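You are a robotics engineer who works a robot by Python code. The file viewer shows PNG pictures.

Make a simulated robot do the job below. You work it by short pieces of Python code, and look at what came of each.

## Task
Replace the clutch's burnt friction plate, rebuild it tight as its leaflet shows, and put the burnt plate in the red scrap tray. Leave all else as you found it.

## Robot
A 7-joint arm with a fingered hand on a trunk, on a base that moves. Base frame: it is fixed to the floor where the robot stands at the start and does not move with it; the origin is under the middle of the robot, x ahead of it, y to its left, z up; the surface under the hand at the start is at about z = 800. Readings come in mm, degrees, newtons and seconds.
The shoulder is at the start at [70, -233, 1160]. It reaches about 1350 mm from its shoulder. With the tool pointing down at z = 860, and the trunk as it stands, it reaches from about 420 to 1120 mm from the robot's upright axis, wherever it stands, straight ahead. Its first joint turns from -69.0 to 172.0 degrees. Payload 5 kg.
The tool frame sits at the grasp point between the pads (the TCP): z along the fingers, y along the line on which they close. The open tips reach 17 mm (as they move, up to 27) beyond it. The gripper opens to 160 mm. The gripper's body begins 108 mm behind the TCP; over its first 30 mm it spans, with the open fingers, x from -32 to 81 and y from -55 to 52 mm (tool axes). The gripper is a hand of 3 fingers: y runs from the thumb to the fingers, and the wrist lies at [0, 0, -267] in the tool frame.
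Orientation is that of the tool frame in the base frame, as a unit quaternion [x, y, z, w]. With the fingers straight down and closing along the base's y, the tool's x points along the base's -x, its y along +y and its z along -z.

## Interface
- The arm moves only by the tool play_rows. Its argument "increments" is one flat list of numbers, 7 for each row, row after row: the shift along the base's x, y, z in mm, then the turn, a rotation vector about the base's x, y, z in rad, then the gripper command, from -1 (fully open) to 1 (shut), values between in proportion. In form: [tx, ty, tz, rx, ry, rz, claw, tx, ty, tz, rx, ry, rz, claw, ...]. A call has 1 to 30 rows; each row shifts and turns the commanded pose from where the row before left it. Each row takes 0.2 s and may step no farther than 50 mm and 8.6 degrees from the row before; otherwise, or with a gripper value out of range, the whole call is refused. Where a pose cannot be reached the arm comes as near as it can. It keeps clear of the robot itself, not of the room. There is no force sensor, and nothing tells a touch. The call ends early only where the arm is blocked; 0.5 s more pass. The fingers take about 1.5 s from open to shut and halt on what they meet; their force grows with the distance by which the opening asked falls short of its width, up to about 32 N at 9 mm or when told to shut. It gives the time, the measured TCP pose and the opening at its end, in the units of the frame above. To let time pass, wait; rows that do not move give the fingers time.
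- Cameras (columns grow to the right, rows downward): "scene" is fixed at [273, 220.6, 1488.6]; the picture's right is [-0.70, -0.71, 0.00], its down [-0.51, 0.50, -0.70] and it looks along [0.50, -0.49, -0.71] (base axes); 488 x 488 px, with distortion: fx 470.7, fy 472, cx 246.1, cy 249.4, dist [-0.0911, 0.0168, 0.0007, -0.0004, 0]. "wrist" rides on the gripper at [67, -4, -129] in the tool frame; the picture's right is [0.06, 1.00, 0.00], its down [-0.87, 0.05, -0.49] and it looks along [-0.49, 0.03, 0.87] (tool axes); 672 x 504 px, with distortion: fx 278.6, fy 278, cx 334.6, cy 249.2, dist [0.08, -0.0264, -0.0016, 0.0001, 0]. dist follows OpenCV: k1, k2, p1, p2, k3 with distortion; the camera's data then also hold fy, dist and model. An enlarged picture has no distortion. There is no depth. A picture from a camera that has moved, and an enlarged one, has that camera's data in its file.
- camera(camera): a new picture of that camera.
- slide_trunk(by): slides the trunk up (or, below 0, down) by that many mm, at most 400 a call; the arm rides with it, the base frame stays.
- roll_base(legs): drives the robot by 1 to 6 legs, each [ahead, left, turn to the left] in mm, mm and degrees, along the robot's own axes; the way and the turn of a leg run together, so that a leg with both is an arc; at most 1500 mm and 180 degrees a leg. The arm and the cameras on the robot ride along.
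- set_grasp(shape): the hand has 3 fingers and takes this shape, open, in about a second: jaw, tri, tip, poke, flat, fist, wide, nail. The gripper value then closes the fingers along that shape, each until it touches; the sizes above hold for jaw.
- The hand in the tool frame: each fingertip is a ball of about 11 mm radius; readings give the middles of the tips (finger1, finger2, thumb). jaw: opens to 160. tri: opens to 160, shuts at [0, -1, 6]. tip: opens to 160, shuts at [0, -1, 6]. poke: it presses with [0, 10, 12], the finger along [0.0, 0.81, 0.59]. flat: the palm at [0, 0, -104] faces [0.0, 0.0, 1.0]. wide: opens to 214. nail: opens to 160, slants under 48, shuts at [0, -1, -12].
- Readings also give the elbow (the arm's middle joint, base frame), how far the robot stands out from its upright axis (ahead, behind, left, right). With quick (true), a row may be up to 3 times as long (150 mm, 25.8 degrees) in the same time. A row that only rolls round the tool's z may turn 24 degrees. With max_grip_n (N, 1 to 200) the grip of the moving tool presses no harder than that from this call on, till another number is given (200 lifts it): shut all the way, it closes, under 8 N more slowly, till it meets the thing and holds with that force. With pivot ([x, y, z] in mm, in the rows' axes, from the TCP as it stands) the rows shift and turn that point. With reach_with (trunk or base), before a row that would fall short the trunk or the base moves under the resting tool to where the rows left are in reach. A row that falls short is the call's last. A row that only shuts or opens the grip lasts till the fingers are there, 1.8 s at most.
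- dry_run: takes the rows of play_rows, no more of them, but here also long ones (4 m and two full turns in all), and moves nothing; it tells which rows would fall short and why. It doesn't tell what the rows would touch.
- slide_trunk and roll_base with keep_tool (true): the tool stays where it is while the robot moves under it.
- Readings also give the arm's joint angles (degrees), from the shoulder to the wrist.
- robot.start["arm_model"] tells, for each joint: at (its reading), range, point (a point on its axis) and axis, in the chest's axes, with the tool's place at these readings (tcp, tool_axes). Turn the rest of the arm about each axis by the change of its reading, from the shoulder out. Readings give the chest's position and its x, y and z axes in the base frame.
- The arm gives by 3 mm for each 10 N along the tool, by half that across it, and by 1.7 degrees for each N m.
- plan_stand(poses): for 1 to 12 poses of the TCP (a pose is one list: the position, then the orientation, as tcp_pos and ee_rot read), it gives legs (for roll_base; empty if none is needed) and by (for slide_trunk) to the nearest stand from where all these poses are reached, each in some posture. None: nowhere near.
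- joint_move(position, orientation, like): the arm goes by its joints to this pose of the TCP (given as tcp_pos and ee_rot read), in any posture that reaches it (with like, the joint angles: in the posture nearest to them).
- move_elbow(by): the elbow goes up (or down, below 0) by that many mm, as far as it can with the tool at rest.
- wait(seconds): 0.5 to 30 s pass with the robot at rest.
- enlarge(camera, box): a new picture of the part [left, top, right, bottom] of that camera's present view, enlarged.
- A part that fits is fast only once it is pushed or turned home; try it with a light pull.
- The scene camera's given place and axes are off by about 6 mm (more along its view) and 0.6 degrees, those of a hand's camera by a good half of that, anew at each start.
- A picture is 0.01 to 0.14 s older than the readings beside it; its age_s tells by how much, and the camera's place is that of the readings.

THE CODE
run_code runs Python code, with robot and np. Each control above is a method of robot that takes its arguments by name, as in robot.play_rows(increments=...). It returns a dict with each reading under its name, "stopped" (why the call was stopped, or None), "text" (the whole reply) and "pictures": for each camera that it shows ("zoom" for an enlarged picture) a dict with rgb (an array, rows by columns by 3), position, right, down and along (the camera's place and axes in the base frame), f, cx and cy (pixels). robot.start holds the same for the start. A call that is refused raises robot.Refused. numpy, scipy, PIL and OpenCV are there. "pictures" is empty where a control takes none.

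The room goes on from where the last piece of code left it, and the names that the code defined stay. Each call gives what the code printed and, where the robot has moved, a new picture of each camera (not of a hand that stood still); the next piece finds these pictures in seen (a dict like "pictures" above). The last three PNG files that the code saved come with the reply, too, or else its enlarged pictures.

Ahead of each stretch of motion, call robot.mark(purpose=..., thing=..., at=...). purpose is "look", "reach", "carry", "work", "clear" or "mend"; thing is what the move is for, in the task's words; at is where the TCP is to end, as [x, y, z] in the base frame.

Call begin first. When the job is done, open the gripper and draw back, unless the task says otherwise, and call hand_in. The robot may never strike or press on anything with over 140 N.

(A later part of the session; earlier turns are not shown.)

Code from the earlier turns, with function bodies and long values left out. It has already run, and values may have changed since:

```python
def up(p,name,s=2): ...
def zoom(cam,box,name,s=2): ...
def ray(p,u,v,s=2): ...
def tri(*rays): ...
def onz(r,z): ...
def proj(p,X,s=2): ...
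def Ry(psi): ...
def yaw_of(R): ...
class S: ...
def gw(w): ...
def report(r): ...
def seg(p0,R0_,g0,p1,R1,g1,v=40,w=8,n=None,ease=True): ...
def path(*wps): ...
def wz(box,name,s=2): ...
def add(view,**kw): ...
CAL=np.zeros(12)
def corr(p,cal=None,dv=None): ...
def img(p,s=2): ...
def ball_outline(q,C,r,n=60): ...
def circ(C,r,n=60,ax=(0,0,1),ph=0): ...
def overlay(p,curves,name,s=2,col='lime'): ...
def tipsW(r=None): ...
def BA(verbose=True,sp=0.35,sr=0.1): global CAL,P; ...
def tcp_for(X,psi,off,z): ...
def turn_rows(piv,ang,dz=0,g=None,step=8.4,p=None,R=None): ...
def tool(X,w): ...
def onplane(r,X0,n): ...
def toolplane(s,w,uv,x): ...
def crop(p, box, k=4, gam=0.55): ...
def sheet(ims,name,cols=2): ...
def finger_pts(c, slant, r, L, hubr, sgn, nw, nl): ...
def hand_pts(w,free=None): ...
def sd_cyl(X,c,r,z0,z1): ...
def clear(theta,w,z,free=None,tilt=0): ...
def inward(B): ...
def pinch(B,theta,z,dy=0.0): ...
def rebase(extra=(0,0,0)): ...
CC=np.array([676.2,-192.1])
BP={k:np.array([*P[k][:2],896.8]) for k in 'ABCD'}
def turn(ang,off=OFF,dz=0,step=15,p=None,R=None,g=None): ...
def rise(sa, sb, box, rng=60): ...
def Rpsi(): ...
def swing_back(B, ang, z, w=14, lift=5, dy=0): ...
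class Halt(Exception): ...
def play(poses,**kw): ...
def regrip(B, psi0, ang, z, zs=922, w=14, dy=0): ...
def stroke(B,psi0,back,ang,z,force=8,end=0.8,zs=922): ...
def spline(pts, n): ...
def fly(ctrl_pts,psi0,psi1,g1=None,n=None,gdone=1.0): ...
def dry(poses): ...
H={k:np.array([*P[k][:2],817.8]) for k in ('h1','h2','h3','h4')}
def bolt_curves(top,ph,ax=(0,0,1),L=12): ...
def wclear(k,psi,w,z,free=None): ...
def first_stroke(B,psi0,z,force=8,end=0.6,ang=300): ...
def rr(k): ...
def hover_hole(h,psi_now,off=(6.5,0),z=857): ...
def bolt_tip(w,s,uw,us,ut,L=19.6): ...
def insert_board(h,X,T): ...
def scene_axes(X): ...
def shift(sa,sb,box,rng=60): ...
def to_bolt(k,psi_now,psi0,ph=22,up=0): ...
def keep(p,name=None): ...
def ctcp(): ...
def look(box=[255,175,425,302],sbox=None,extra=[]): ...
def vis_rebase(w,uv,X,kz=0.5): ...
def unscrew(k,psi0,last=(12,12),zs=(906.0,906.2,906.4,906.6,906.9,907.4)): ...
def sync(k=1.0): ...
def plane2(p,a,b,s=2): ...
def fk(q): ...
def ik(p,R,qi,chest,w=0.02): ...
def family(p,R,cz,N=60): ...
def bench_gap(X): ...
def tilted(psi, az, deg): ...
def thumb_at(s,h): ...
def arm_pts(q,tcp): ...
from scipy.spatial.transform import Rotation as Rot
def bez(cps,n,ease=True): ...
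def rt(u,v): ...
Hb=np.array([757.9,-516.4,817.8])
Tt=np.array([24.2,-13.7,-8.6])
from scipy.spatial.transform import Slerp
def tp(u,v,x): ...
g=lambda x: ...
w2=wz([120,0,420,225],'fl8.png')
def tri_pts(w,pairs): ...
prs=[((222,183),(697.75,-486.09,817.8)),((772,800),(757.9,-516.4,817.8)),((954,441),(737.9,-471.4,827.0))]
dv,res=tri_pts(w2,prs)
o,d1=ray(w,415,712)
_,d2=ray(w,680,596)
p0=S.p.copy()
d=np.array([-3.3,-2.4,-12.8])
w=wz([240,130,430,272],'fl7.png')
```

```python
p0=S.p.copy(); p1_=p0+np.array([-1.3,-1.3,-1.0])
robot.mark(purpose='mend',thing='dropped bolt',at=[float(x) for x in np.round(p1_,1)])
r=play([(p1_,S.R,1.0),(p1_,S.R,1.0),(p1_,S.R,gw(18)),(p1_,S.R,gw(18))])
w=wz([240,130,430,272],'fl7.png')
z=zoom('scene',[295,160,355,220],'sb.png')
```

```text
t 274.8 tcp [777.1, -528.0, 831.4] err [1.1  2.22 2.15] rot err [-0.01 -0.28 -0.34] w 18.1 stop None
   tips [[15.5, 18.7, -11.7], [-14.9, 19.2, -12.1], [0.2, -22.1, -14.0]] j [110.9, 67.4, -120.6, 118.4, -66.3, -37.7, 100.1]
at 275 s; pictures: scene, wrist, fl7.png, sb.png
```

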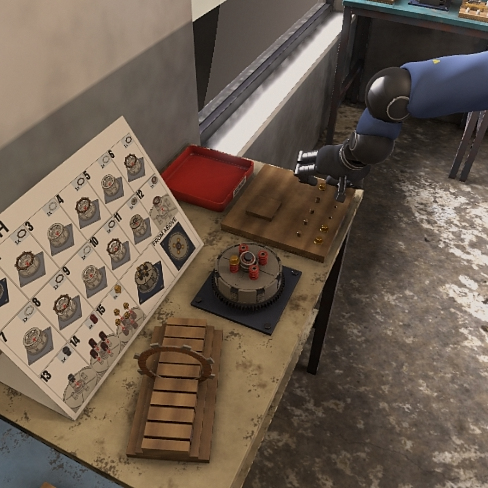

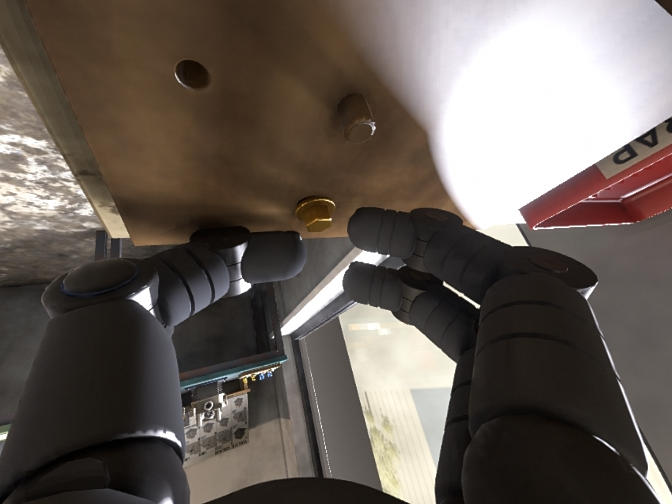

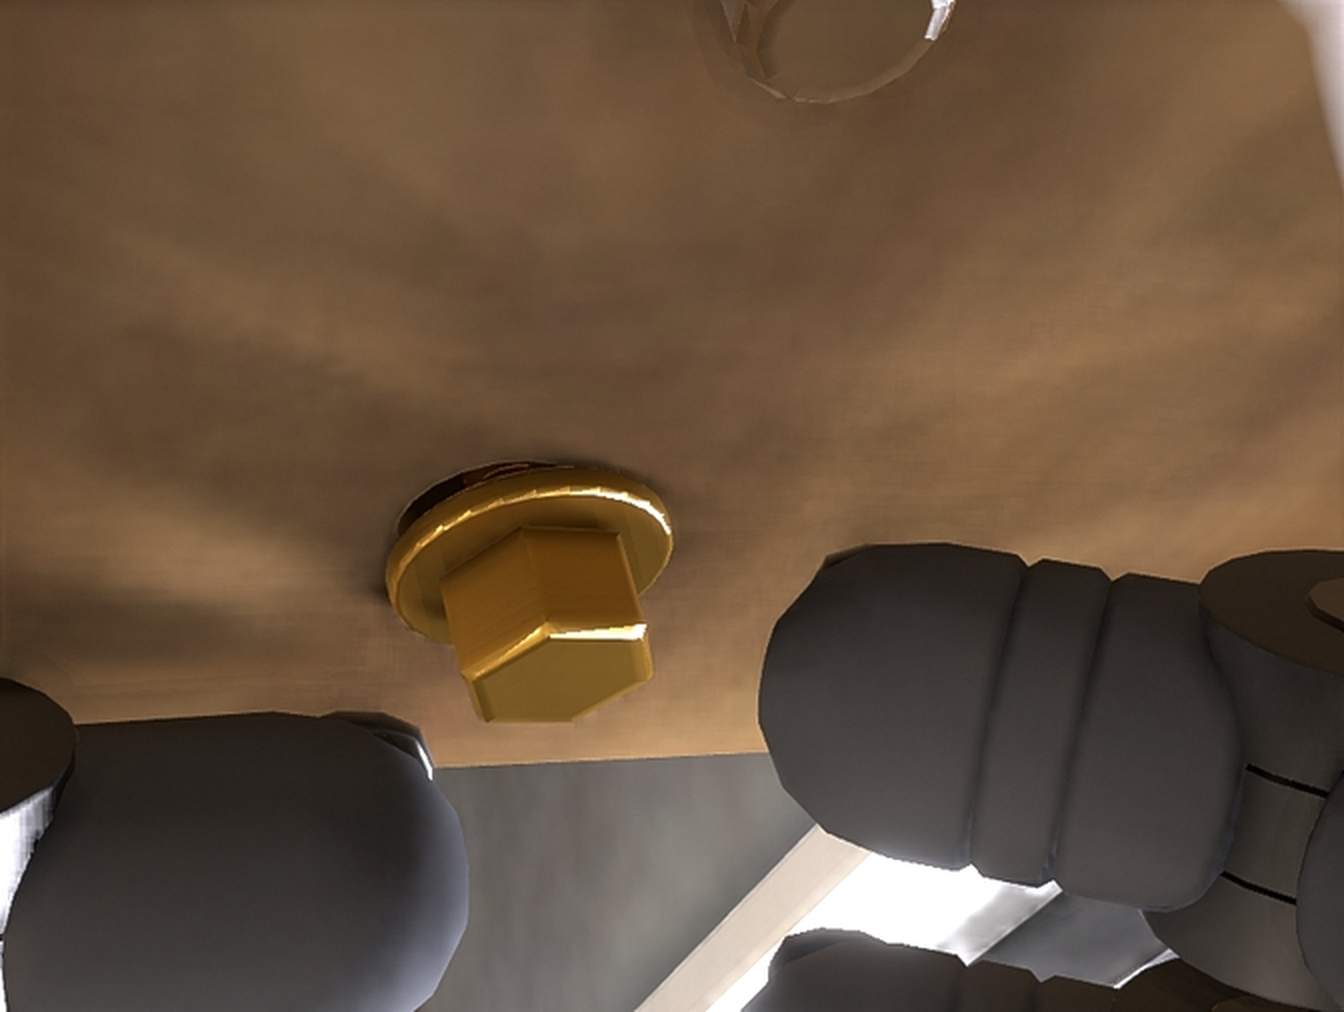

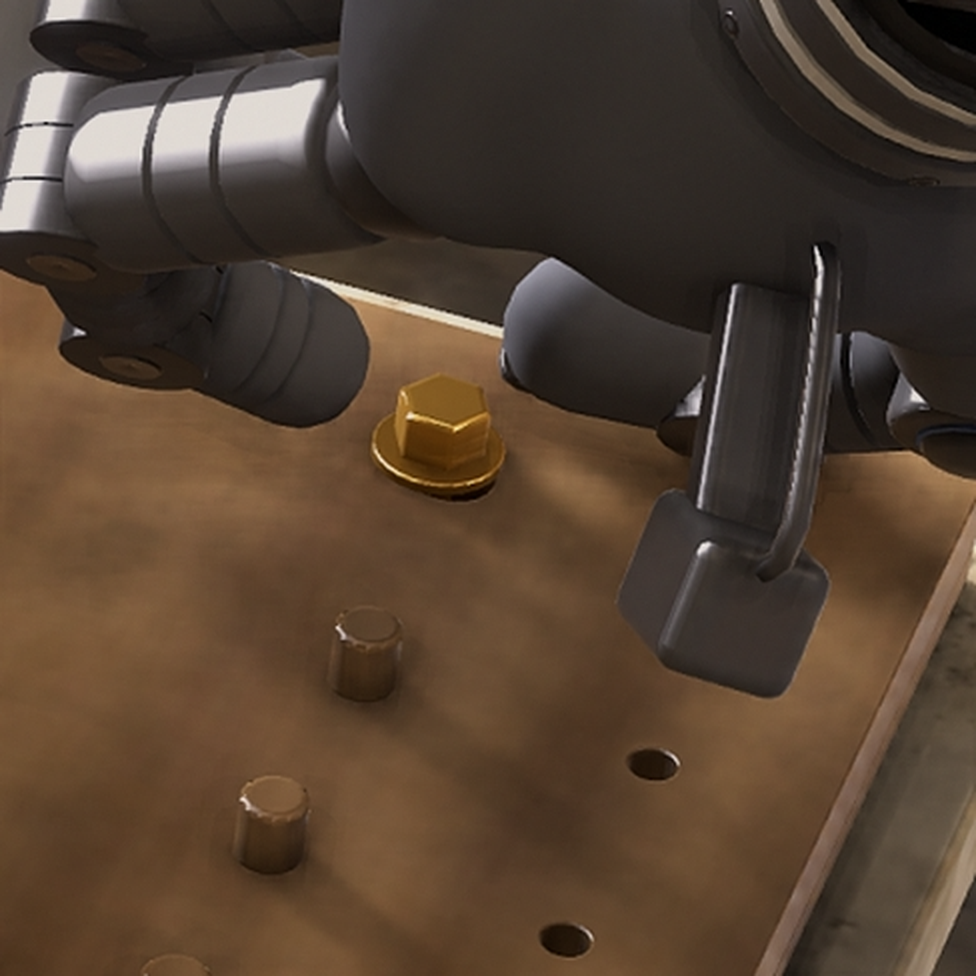

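```python
zc=zoom('scene',[222,232,274,284],'sc1.png')
zl=zoom('scene',[110,180,190,260],'sl1.png')
zl2=zoom('scene',[45,290,145,400],'sl2.png')
print(S.last['elbow'],robot.start['arm_model'])
```

```text
[306.2, -737.6, 1230.2] {'at': [-26.86, 146.79, 31.28, 112.09, -58.39, 39.71, 63.28], 'range': [[-66.0, 170.0], [-23.0, 147.0], [-147.0, 147.0], [2.0, 144.0], [-84.0, 84.0], [-115.0, 115.0], [-172.0, 172.0]], 'point': [[65.9, -140.6, 1.3], [65.9, -228.5, 1.7], [129.1, -320.3, 128.1], [310.2, -518.1, 417.9], [626.5, -273.6, 271.1], [680.7, -301.2, 199.2], [681.0, -301.6, 144.2]], 'axis': [[0.0, -1.0, 0.004], [-0.8937, 0.0018, 0.4486], [0.3754, -0.5447, 0.7499], [-0.254, 0.7177, 0.6484], [0.683, -0.3416, 0.6456], [0.4502, 0.8929, -0.0038], [0.0062, -0.0074, -1.0]], 'slides': [False, False, False, False, False, False, False], 'tcp': [682.4, -303.2, -67.5], 'tool_axes': [[-1.0, 0.0005, -0.0062], [0.0006, 1.0, -0.0074], [0.0062, -0.0074, -1.0]]}
at 275 s; pictures: sc1.png, sl1.png, sl2.png
```

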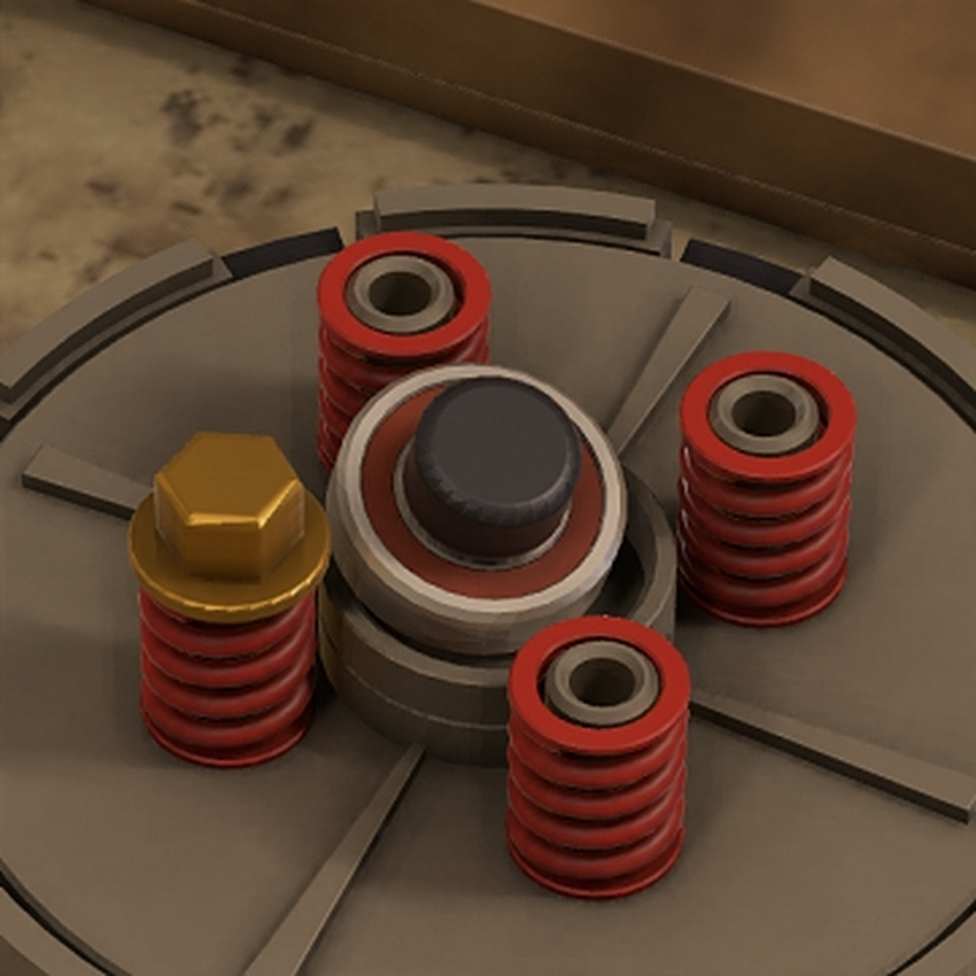

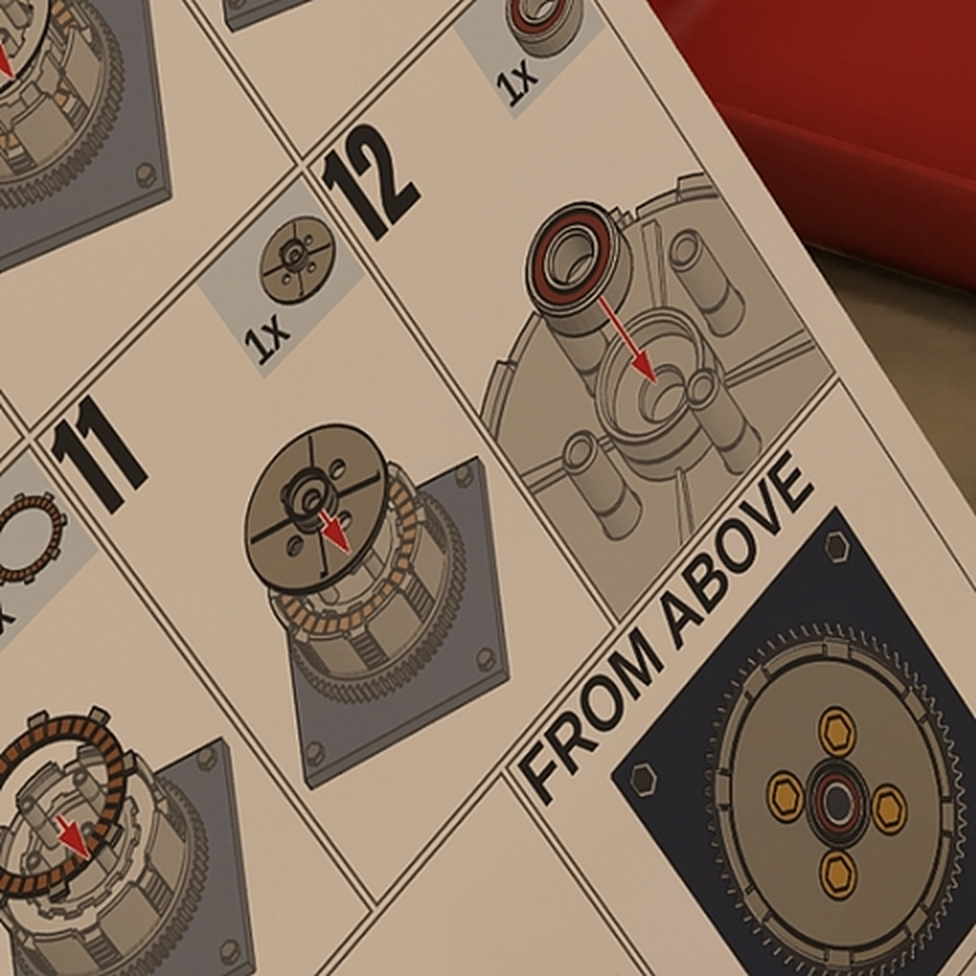

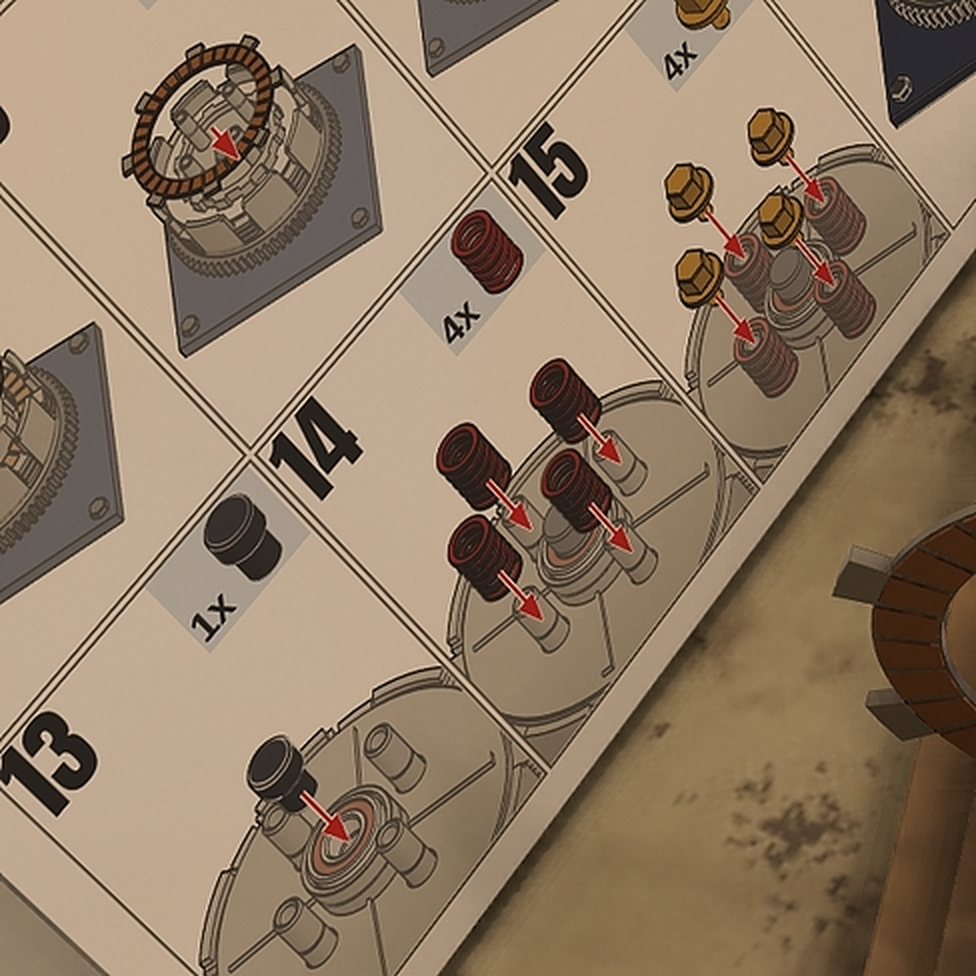

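```python
def bpath(cps,R1,g1=None,n=10,r0=0.0,r1=1.0,g0=0.0,gt=1.0):
    pts=bez([S.p]+list(cps),n); sl=Slerp([0,1],Rot.concatenate([S.R,R1])); out=[]
    for i,p in enumerate(pts):
        t=(i+1)/n; s=np.clip((t-r0)/(r1-r0),0,1); s=0.5*s+0.5*s*s*(3-2*s)
        u=np.clip((t-g0)/(gt-g0),0,1)
        out.append((p,sl(s),S.g if g1 is None else S.g+(g1-S.g)*u))
    return out
goal=np.array([735,-420,905.])
ps=bpath([S.p+np.array([0,0,50]),goal+np.array([15,-40,0]),goal],Ry(-49.4),n=9,r0=0.1)
robot.mark(purpose='clear',thing='dropped bolt',at=[float(x) for x in goal])
r=play(ps)
r=robot.set_grasp(shape='tip'); S.last=r; S.g=-1.0
print(r['stopped'],r['joint angles'],r['fingertips'])
print(BP,P.keys())
```

```text
t 277.1 tcp [734.8, -418.2, 907.6] err [-0.2  1.8  2.6] rot err [-0.11  0.3  -0.4 ] w 18.2 stop None
   tips [[15.5, 18.7, -11.7], [-14.3, 20.1, -11.6], [0.2, -22.1, -14.0]] j [124.5, 52.4, -126.4, 105.0, -77.4, 17.2, 97.8]
None [124.4, 52.3, -126.3, 104.9, -77.4, 17.3, 97.7] [[15.1, 85.1, 8.3], [-14.6, 85.3, 8.3], [0.2, -90.2, 6.1]]
{'A': array([ 700.86, -203.11,  896.8 ]), 'B': array([ 665.13, -216.51,  896.8 ]), 'C': array([ 687.1 , -167.48,  896.8 ]), 'D': array([ 651.59, -181.23,  896.8 ])} dict_keys(['A', 'B', 'C', 'D', 'bb1', 'bb2', 'bb3', 'bb4', 'blk1', 'blk2', 'blk3', 'brd1', 'brd2', 'brd3', 'brd4', 'c1', 'c2', 'c3', 'c4', 'h1', 'h2', 'h3', 'h4', 'hbig', 'p1', 'p2', 'p3', 'p4', 'push', 'rack1', 'rack2', 'rack3', 'rib1', 'rib2', 'rib3', 'rib4'])
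at 278 s; pictures: scene, wrist
```

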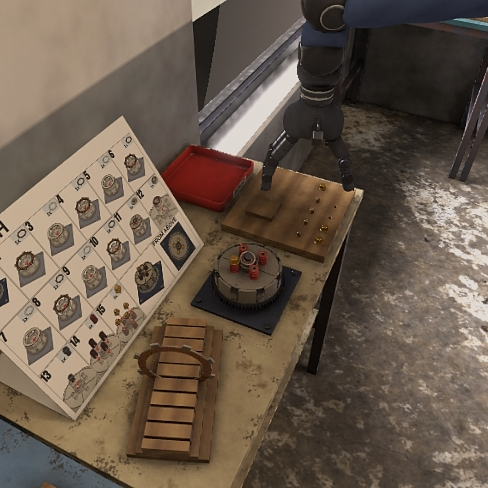

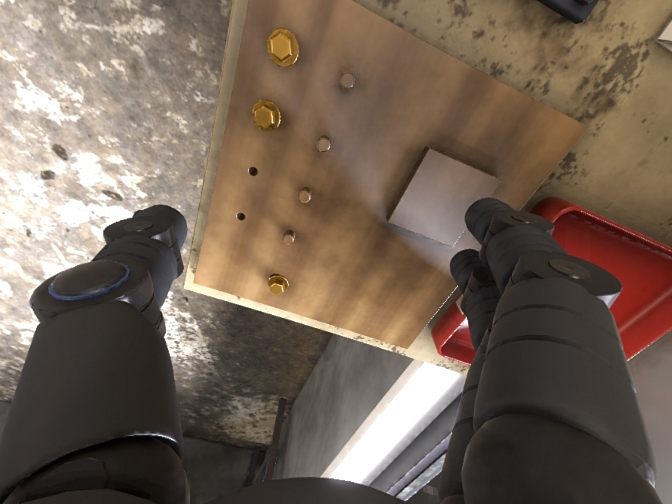

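```python
wb=wz([200,20,520,260],'b1.png')
cur=[circ(np.r_[P[k][:2],827.0],4.5) for k in ['p1','p2','p3','p4']]+[circ(H[k],3.5) for k in ['h3','h4']]+[circ(H[k]+[0,0,1.6],9.4) for k in ['h1','h2']]
overlay(wb,cur,'b1.png')
print(ctcp(),S.p)
def dry2(poses):
    rows=[];p=S.p;R=S.R
    for (q,Q,g) in poses:
        rows+=list(q-p)+list((Q*R.inv()).as_rotvec())+[g]; p=q;R=Q
    r=robot.dry_run(increments=[float(x) for x in rows]); return r['text'].split('\n')[0]
hp=np.array([690,-200,925.])
print(dry2([(hp,Ry(-49.4),0.7)]+[(hp,Ry(-49.4+15*k),0.7) for k in range(1,24)]))
print(dry2([(hp,Ry(-49.4),0.7)]+[(hp,Ry(-49.4-10*k),0.7) for k in range(1,12)]))
```

```text
cam tcp [ 737.42 -417.08  907.46] err [2.42 2.92 2.46]
[ 737.42 -417.08  907.46] [ 735. -420.  905.]
would fall short: row 22, 23, 24 (row 22: joint 3, 7 at its end (1 is at the shoulder); short by 1.0 mm and 13.0 degrees; another posture of the arm reaches the last pose; with reach_with the robot looks for a place from which the rows are in reach)
would fall short: row 7, 8, 9, 10, 11, 12 (row 7: joint 5, 7 at its end (1 is at the shoulder); short by 0.0 mm and 9.0 degrees; another posture of the arm reaches the last pose; with reach_with the robot looks for a place from which the rows are in reach)
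at 278 s; pictures: scene, wrist, b1.png
```

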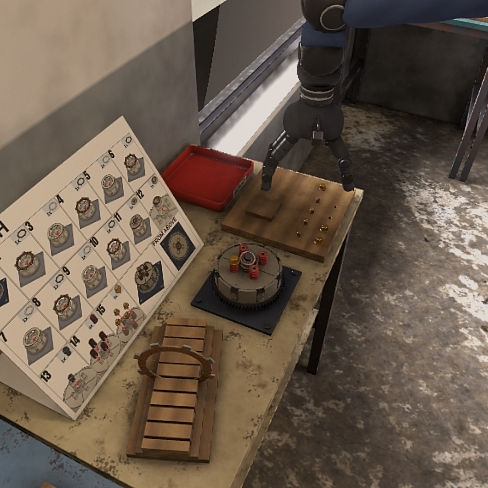

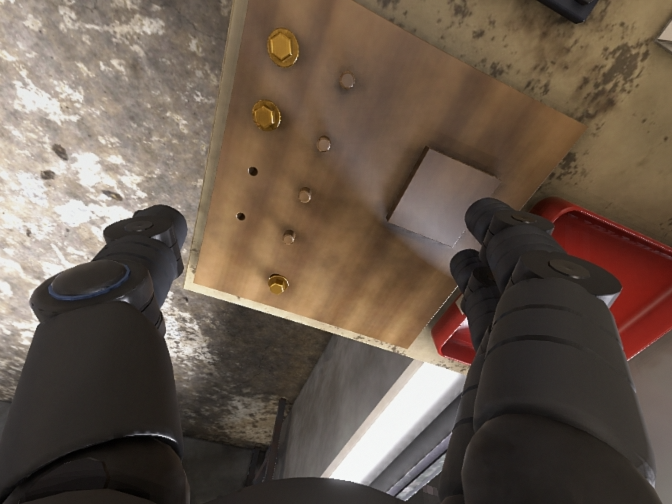

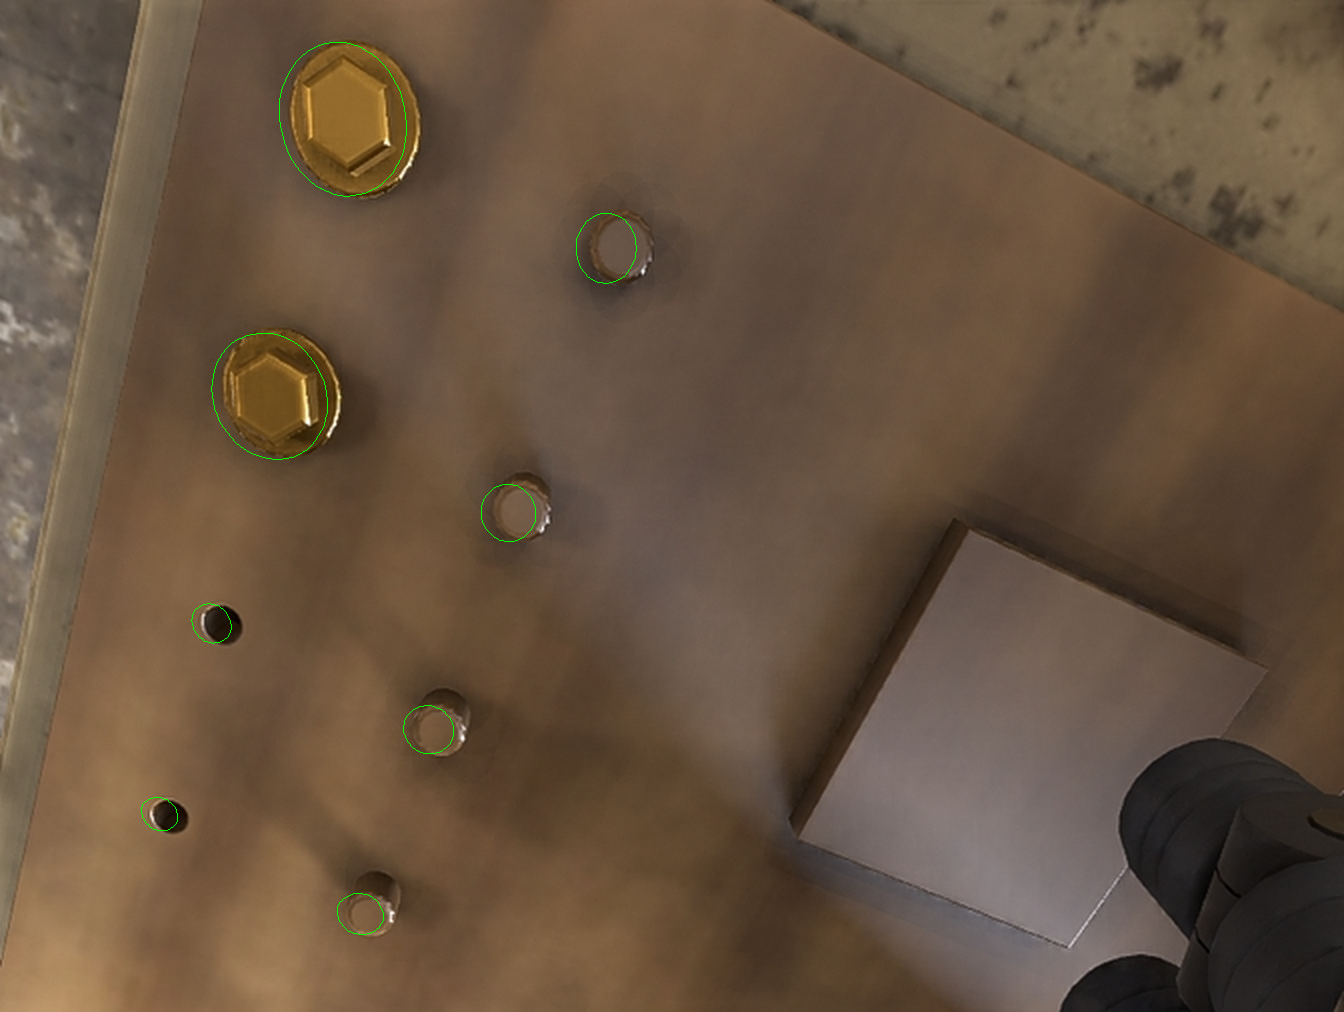

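```python
OFF=np.array([7.8,0.])
gA=tcp_for(BP['A'],-49.4,OFF,922); print(gA)
robot.mark(purpose='reach',thing='clutch spring',at=[float(x) for x in np.round(tcp_for(BP['A'],-49.4,OFF,893),1)])
ps=bpath([S.p+np.array([-5,30,35]),gA+np.array([5,-30,22]),gA],Ry(-49.4),gw(26),n=9,gt=0.7)
r=play(ps)
w=wz([215,60,455,240],'a1.png')
cur=[circ(np.r_[BP[k][:2],891.4],8.2) for k in 'ABD']+[circ(np.r_[BP['C'][:2],889],9.4),circ(np.r_[CC[:2],877],17.5)]
overlay(w,cur,'a1.png'); print(ctcp())
```

```text
[ 705.94 -209.03  922.  ]
t 280.3 tcp [705.5, -207.5, 924.4] err [-0.44  1.53  2.4 ] rot err [-0.11  0.3  -0.4 ] w 41.7 stop None
   tips [[14.7, 26.0, 5.7], [-14.6, 27.4, 5.0], [-0.2, -38.3, 4.3]] j [123.6, 37.6, -121.1, 113.4, -71.4, 20.2, 121.7]
cam tcp [ 707.1  -208.22  924.11] err [1.16 0.82 2.11]
[ 707.1  -208.22  924.11]
at 280 s; pictures: scene, wrist, a1.png
```

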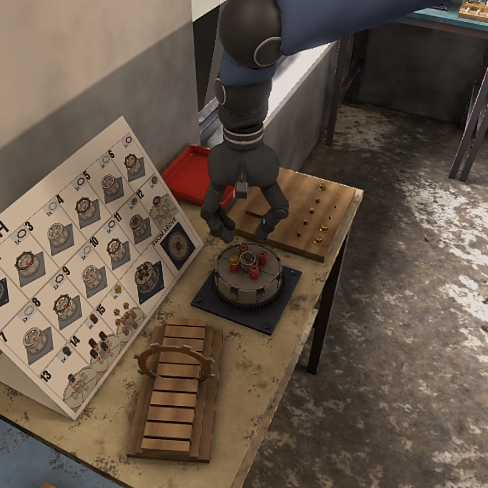

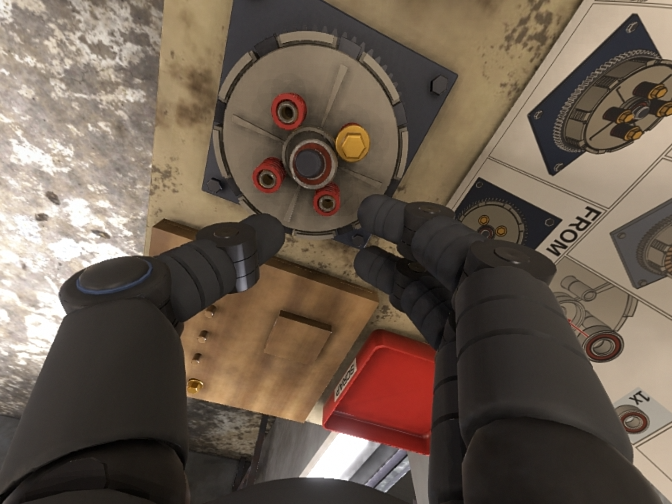

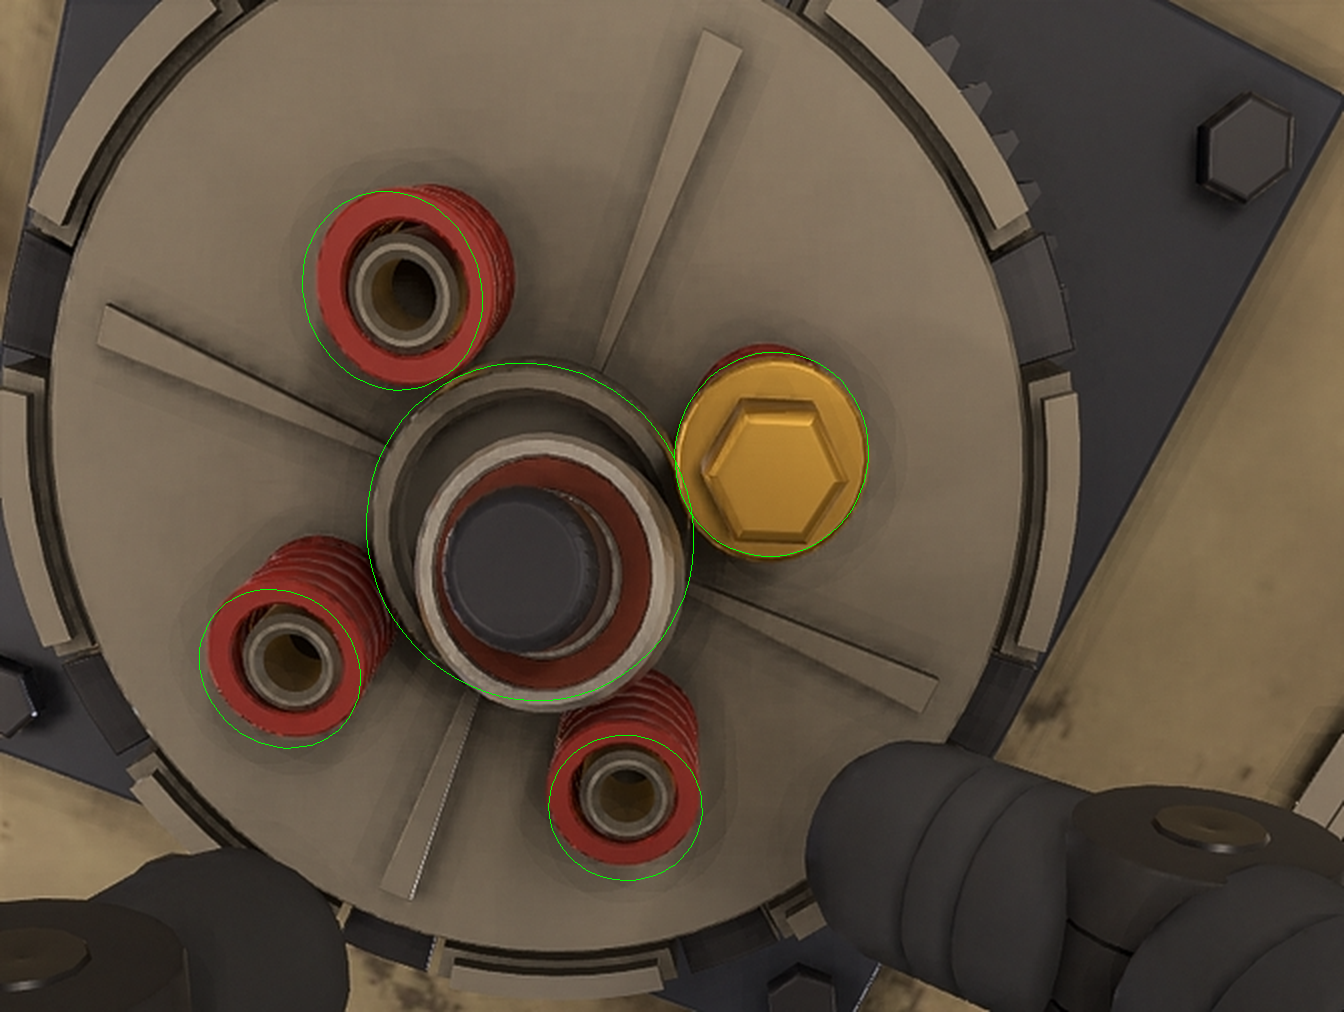

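```python
px={'D':(404,289),'B':(291,660),'A':(626,795)}
for zz in [885,887,889,891]:
    print(zz,{k:np.round(onz(ray(w,*v),zz)[:2]-BP[k][:2],1).tolist() for k,v in px.items()})
print('C',onz(ray(w,774,478),897)-BP['C'])
print('spring top',[np.round(onz(ray(w,*v),887.5)[:2]-BP[k][:2],1) for k,v in {'D':(402,287),'B':(285,663),'A':(624,800)}.items()])
# spring diameter
for k,(a,b) in {'D':((318,280),(486,295)),'A':((552,800),(697,800))}.items():
    print(k,np.linalg.norm(onz(ray(w,*a),887.5)-onz(ray(w,*b),887.5)))
print('post od',np.linalg.norm(onz(ray(w,352,285),887.5)-onz(ray(w,457,293),887.5)),'bore',np.linalg.norm(onz(ray(w,371,286),887.5)-onz(ray(w,437,292),887.5)),'spring id',np.linalg.norm(onz(ray(w,346,280),887.5)-onz(ray(w,466,290),887.5)))
print('bearing top',onz(ray(w,549,572),884)-np.r_[CC[:2],0],'pusher',onz(ray(w,518,570),891)-np.r_[CC[:2],0])
print(robot.camera(camera='wrist')['text'])
```

```text
885 {'D': [-1.7, -4.2], 'B': [-1.3, -5.2], 'A': [-0.7, -4.8]}
887 {'D': [-1.6, -3.9], 'B': [-1.3, -4.5], 'A': [-1.2, -4.2]}
889 {'D': [-1.5, -3.5], 'B': [-1.3, -3.8], 'A': [-1.7, -3.6]}
891 {'D': [-1.3, -3.2], 'B': [-1.4, -3.0], 'A': [-2.1, -3.1]}
C [-1.14 -4.4   0.2 ]
spring top [array([-1.8, -3.8]), array([-1.6, -5. ]), array([-1.1, -4.7])]
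D 15.852939672090095
A 16.009856601276763
post od 9.913617173334275 bore 6.230773328440187 spring id 11.316729367541548
bearing top [  1.52  -3.74 884.  ] pusher [ -1.53  -4.26 891.  ]
taken
at 280 s; pictures: none, as the robot has not moved
```

```python
X=onz(ray(w,774,472),897); print(X,proj(w,X),proj(w,BP['C']))
print(w.keys()); print(w['position'],ray(w,0,0)[0])
import dis
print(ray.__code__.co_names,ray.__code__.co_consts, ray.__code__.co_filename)
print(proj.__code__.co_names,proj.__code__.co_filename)
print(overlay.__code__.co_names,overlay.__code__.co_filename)
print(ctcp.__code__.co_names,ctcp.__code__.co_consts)
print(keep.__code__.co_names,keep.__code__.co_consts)
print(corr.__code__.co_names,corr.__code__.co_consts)
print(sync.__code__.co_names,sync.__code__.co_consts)
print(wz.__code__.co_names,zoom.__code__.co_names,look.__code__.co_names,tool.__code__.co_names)
print(CAL)
```

```text
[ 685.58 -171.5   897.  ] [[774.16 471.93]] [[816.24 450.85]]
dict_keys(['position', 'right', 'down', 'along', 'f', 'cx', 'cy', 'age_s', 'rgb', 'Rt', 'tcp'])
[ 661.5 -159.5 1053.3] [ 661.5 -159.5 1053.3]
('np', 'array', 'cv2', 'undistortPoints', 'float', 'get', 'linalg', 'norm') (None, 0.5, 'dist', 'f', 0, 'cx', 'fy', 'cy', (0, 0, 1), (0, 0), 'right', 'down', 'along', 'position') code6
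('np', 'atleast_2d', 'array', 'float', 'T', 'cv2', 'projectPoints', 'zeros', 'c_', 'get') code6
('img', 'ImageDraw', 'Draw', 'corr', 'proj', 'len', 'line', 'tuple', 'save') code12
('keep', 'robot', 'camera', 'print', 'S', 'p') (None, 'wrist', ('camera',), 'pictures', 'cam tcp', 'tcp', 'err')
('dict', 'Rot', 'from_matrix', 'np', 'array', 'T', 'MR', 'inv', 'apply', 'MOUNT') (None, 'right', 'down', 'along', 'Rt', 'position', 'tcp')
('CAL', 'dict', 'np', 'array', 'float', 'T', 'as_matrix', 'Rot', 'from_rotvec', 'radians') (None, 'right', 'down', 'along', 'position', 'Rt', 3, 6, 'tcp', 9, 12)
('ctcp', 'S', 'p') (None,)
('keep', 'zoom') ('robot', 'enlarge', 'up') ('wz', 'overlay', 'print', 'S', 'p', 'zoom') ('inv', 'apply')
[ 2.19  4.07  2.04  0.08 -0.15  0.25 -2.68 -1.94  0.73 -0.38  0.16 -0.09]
at 280 s; pictures: none, as the robot has not moved
```

```python
wc=corr(w)
for zz in [885,887,889,891]:
    print(zz,{k:np.round(onz(ray(wc,*v),zz)[:2]-BP[k][:2],1).tolist() for k,v in px.items()})
print('C',onz(ray(wc,774.5,472),897)-BP['C'])
for k,(a,b) in {'D':((318,280),(486,295)),'A':((552,800),(697,800))}.items():
    print(k,np.linalg.norm(onz(ray(wc,*a),887.5)-onz(ray(wc,*b),887.5)))
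print('bearing top',onz(ray(wc,549,572),884)-np.r_[CC[:2],0],'pusher',onz(ray(wc,518,570),891)-np.r_[CC[:2],0])
zc=zoom('scene',[222,232,274,284],'sc1.png'); zcc=corr(zc) if 'Rt' in zc else zc
print(wc['tcp'] if 'tcp' in wc else None, w['tcp'])
```

```text
885 {'D': [0.1, 0.0], 'B': [0.2, -0.7], 'A': [0.4, -0.6]}
887 {'D': [0.2, 0.3], 'B': [0.2, 0.0], 'A': [-0.1, -0.0]}
889 {'D': [0.3, 0.6], 'B': [0.2, 0.8], 'A': [-0.5, 0.6]}
891 {'D': [0.5, 1.0], 'B': [0.1, 1.5], 'A': [-1.0, 1.1]}
C [-0.06 -0.09  0.2 ]
D 15.666095082891657
A 15.828367418769862
bearing top [  2.97   0.42 884.  ] pusher [ -0.05  -0.04 891.  ]
[ 707.1  -208.25  924.02] [ 707.1  -208.25  924.02]
at 280 s; pictures: sc1.png
```

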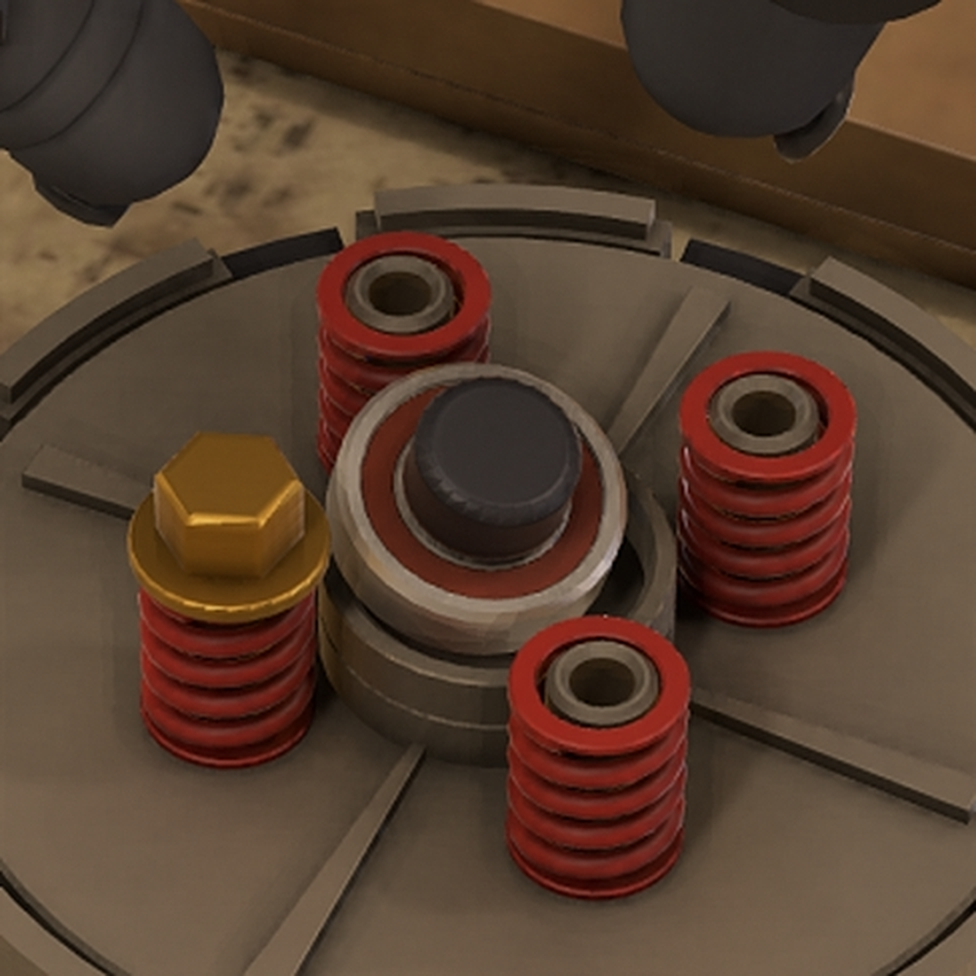

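```python
sync()
ZS=889.5
g0=tcp_for(BP['A'],-49.4,OFF,ZS); R_=S.R
p0=S.p.copy()
ps=[(np.r_[g0[:2],zz],R_,gw(26)) for zz in (915,902,893,ZS)]+[(g0,R_,gw(26)),(g0,R_,1.0)]
r=play(ps,max_grip_n=6)
w=wz([255,140,425,267],'a2.png'); print(ctcp())
zc=zoom('scene',[215,222,280,287],'sc1.png')
```

```text
cam tcp [ 707.1  -208.22  924.11] err [1.16 0.82 2.11]
t 283.0 tcp [704.6, -208.2, 889.7] err [-1.34  0.83  0.2 ] rot err [-0.01  0.26 -0.4 ] w 9.8 stop None
   tips [[14.8, 17.4, 7.2], [-14.8, 9.0, 5.2], [-0.2, -18.9, 5.4]] j [121.2, 37.7, -122.2, 113.9, -69.6, 17.3, 122.1]
cam tcp [ 705.81 -209.38  889.28] err [-0.13 -0.35 -0.22]
[ 705.81 -209.38  889.28]
at 283 s; pictures: scene, wrist, a2.png, sc1.png
```

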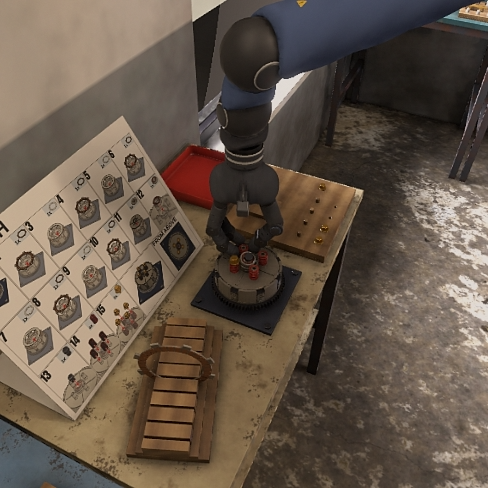

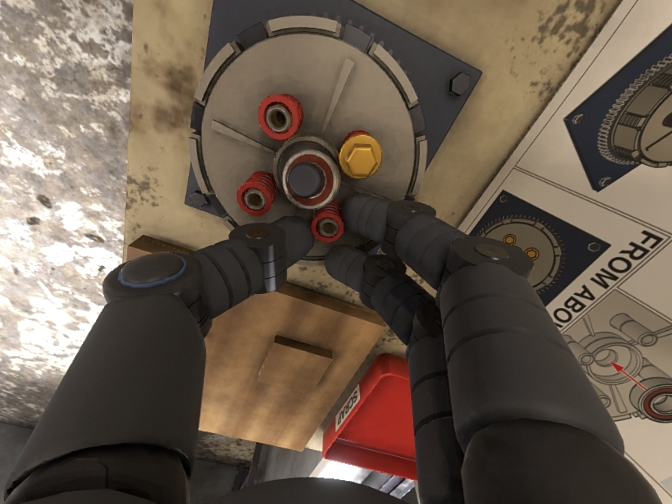

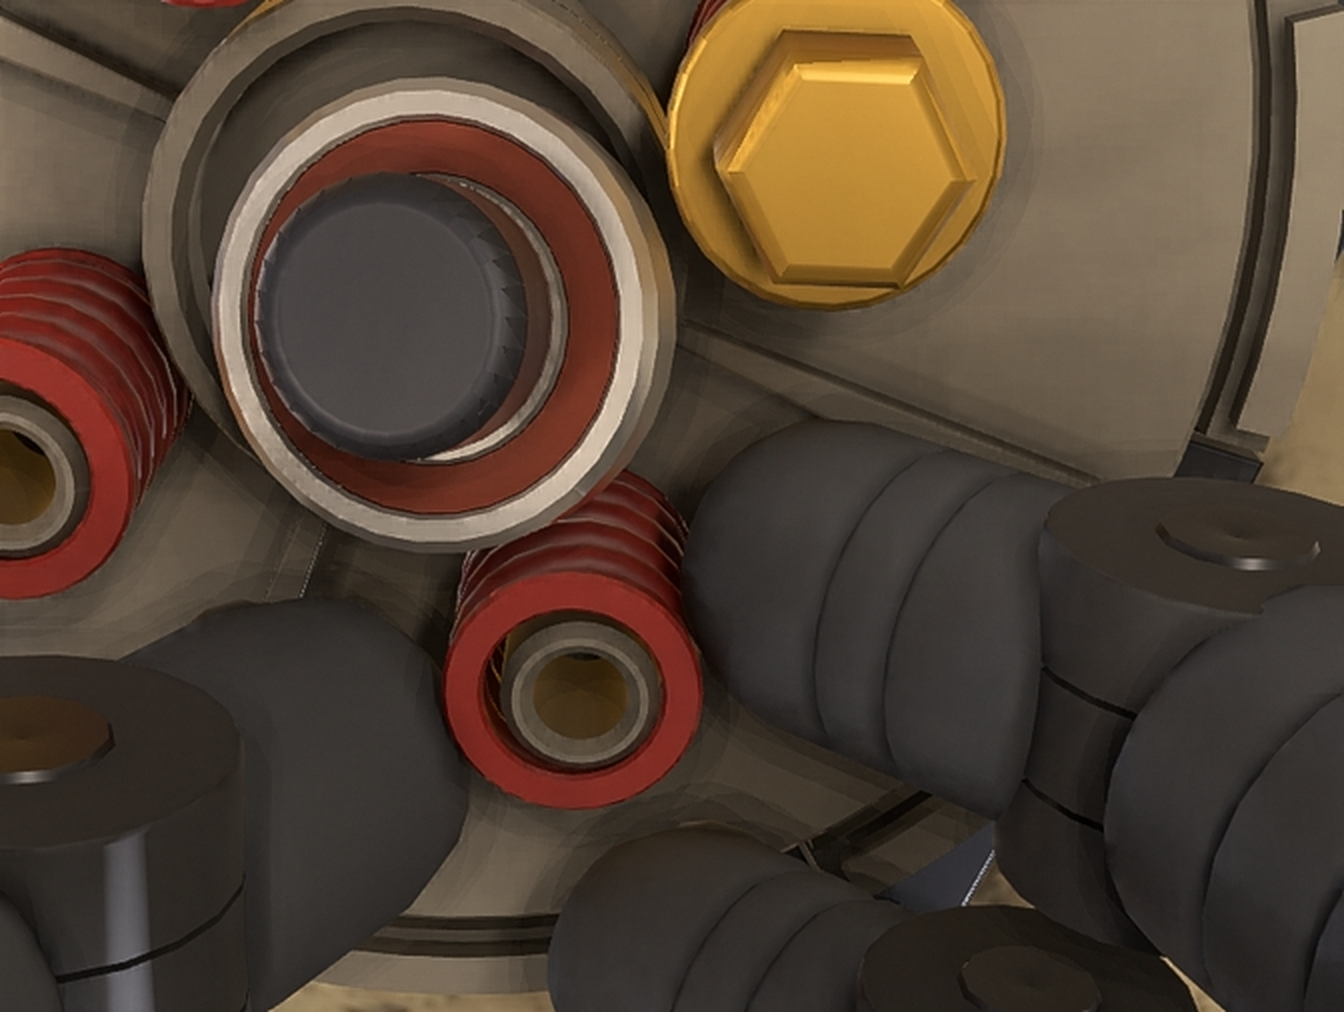

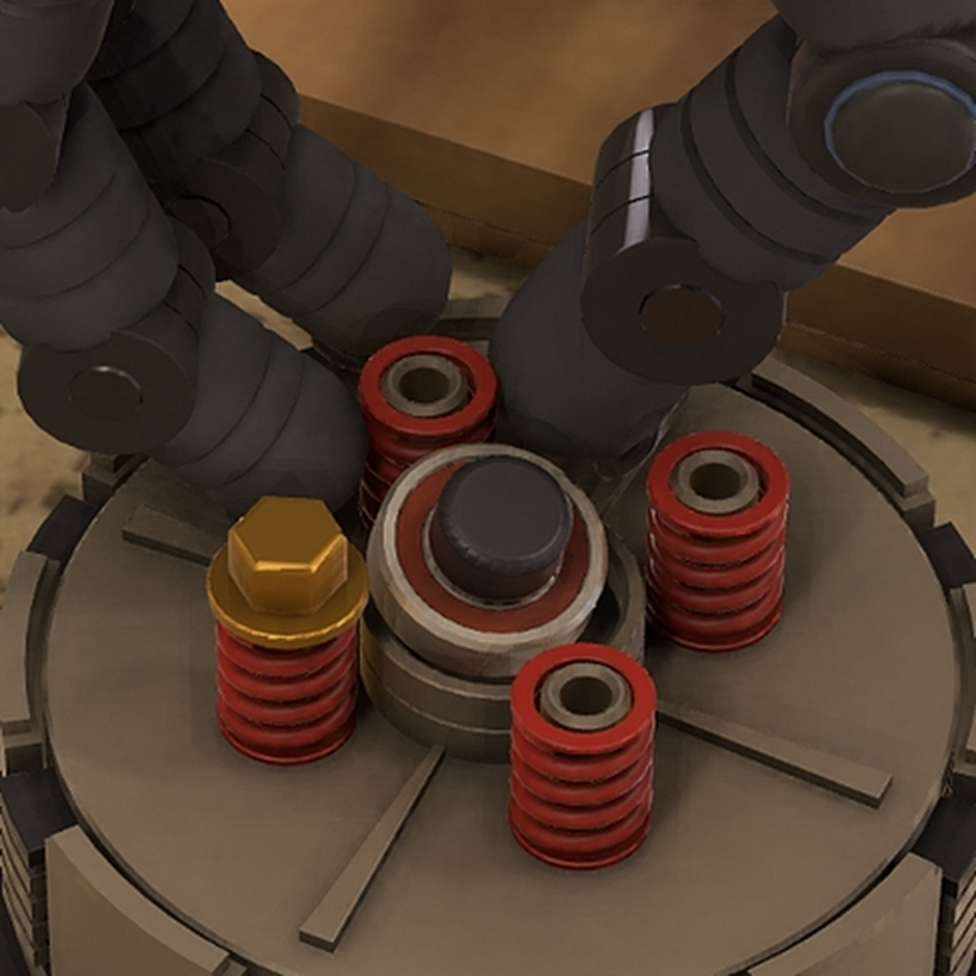

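```python
PEG={k:np.r_[P[k][:2],827.0] for k in ['p1','p2','p3','p4']}
robot.mark(purpose='carry',thing='clutch spring',at=[float(x) for x in np.round(tcp_for(PEG['p1'],-49.4,OFF,841.5),1)])
p0=S.p.copy()
r=play([(p0+[0,0,dz],S.R,1.0) for dz in (4,12,21,28)])
w=wz([255,140,425,267],'a2.png'); print(ctcp())
zc=zoom('scene',[215,212,280,277],'sc1.png')
```

```text
t 284.3 tcp [704.7, -208.8, 917.9] err [-1.24  0.23  0.4 ] rot err [-0.01  0.26 -0.4 ] w 9.1 stop None
   tips [[13.9, 15.8, 5.8], [-15.0, 6.6, 5.2], [0.2, -15.3, 4.1]] j [122.9, 37.9, -120.9, 113.6, -71.4, 19.5, 121.7]
cam tcp [ 706.24 -210.18  918.35] err [ 0.3  -1.15  0.85]
[ 706.24 -210.18  918.35]
at 284 s; pictures: scene, wrist, a2.png, sc1.png
```

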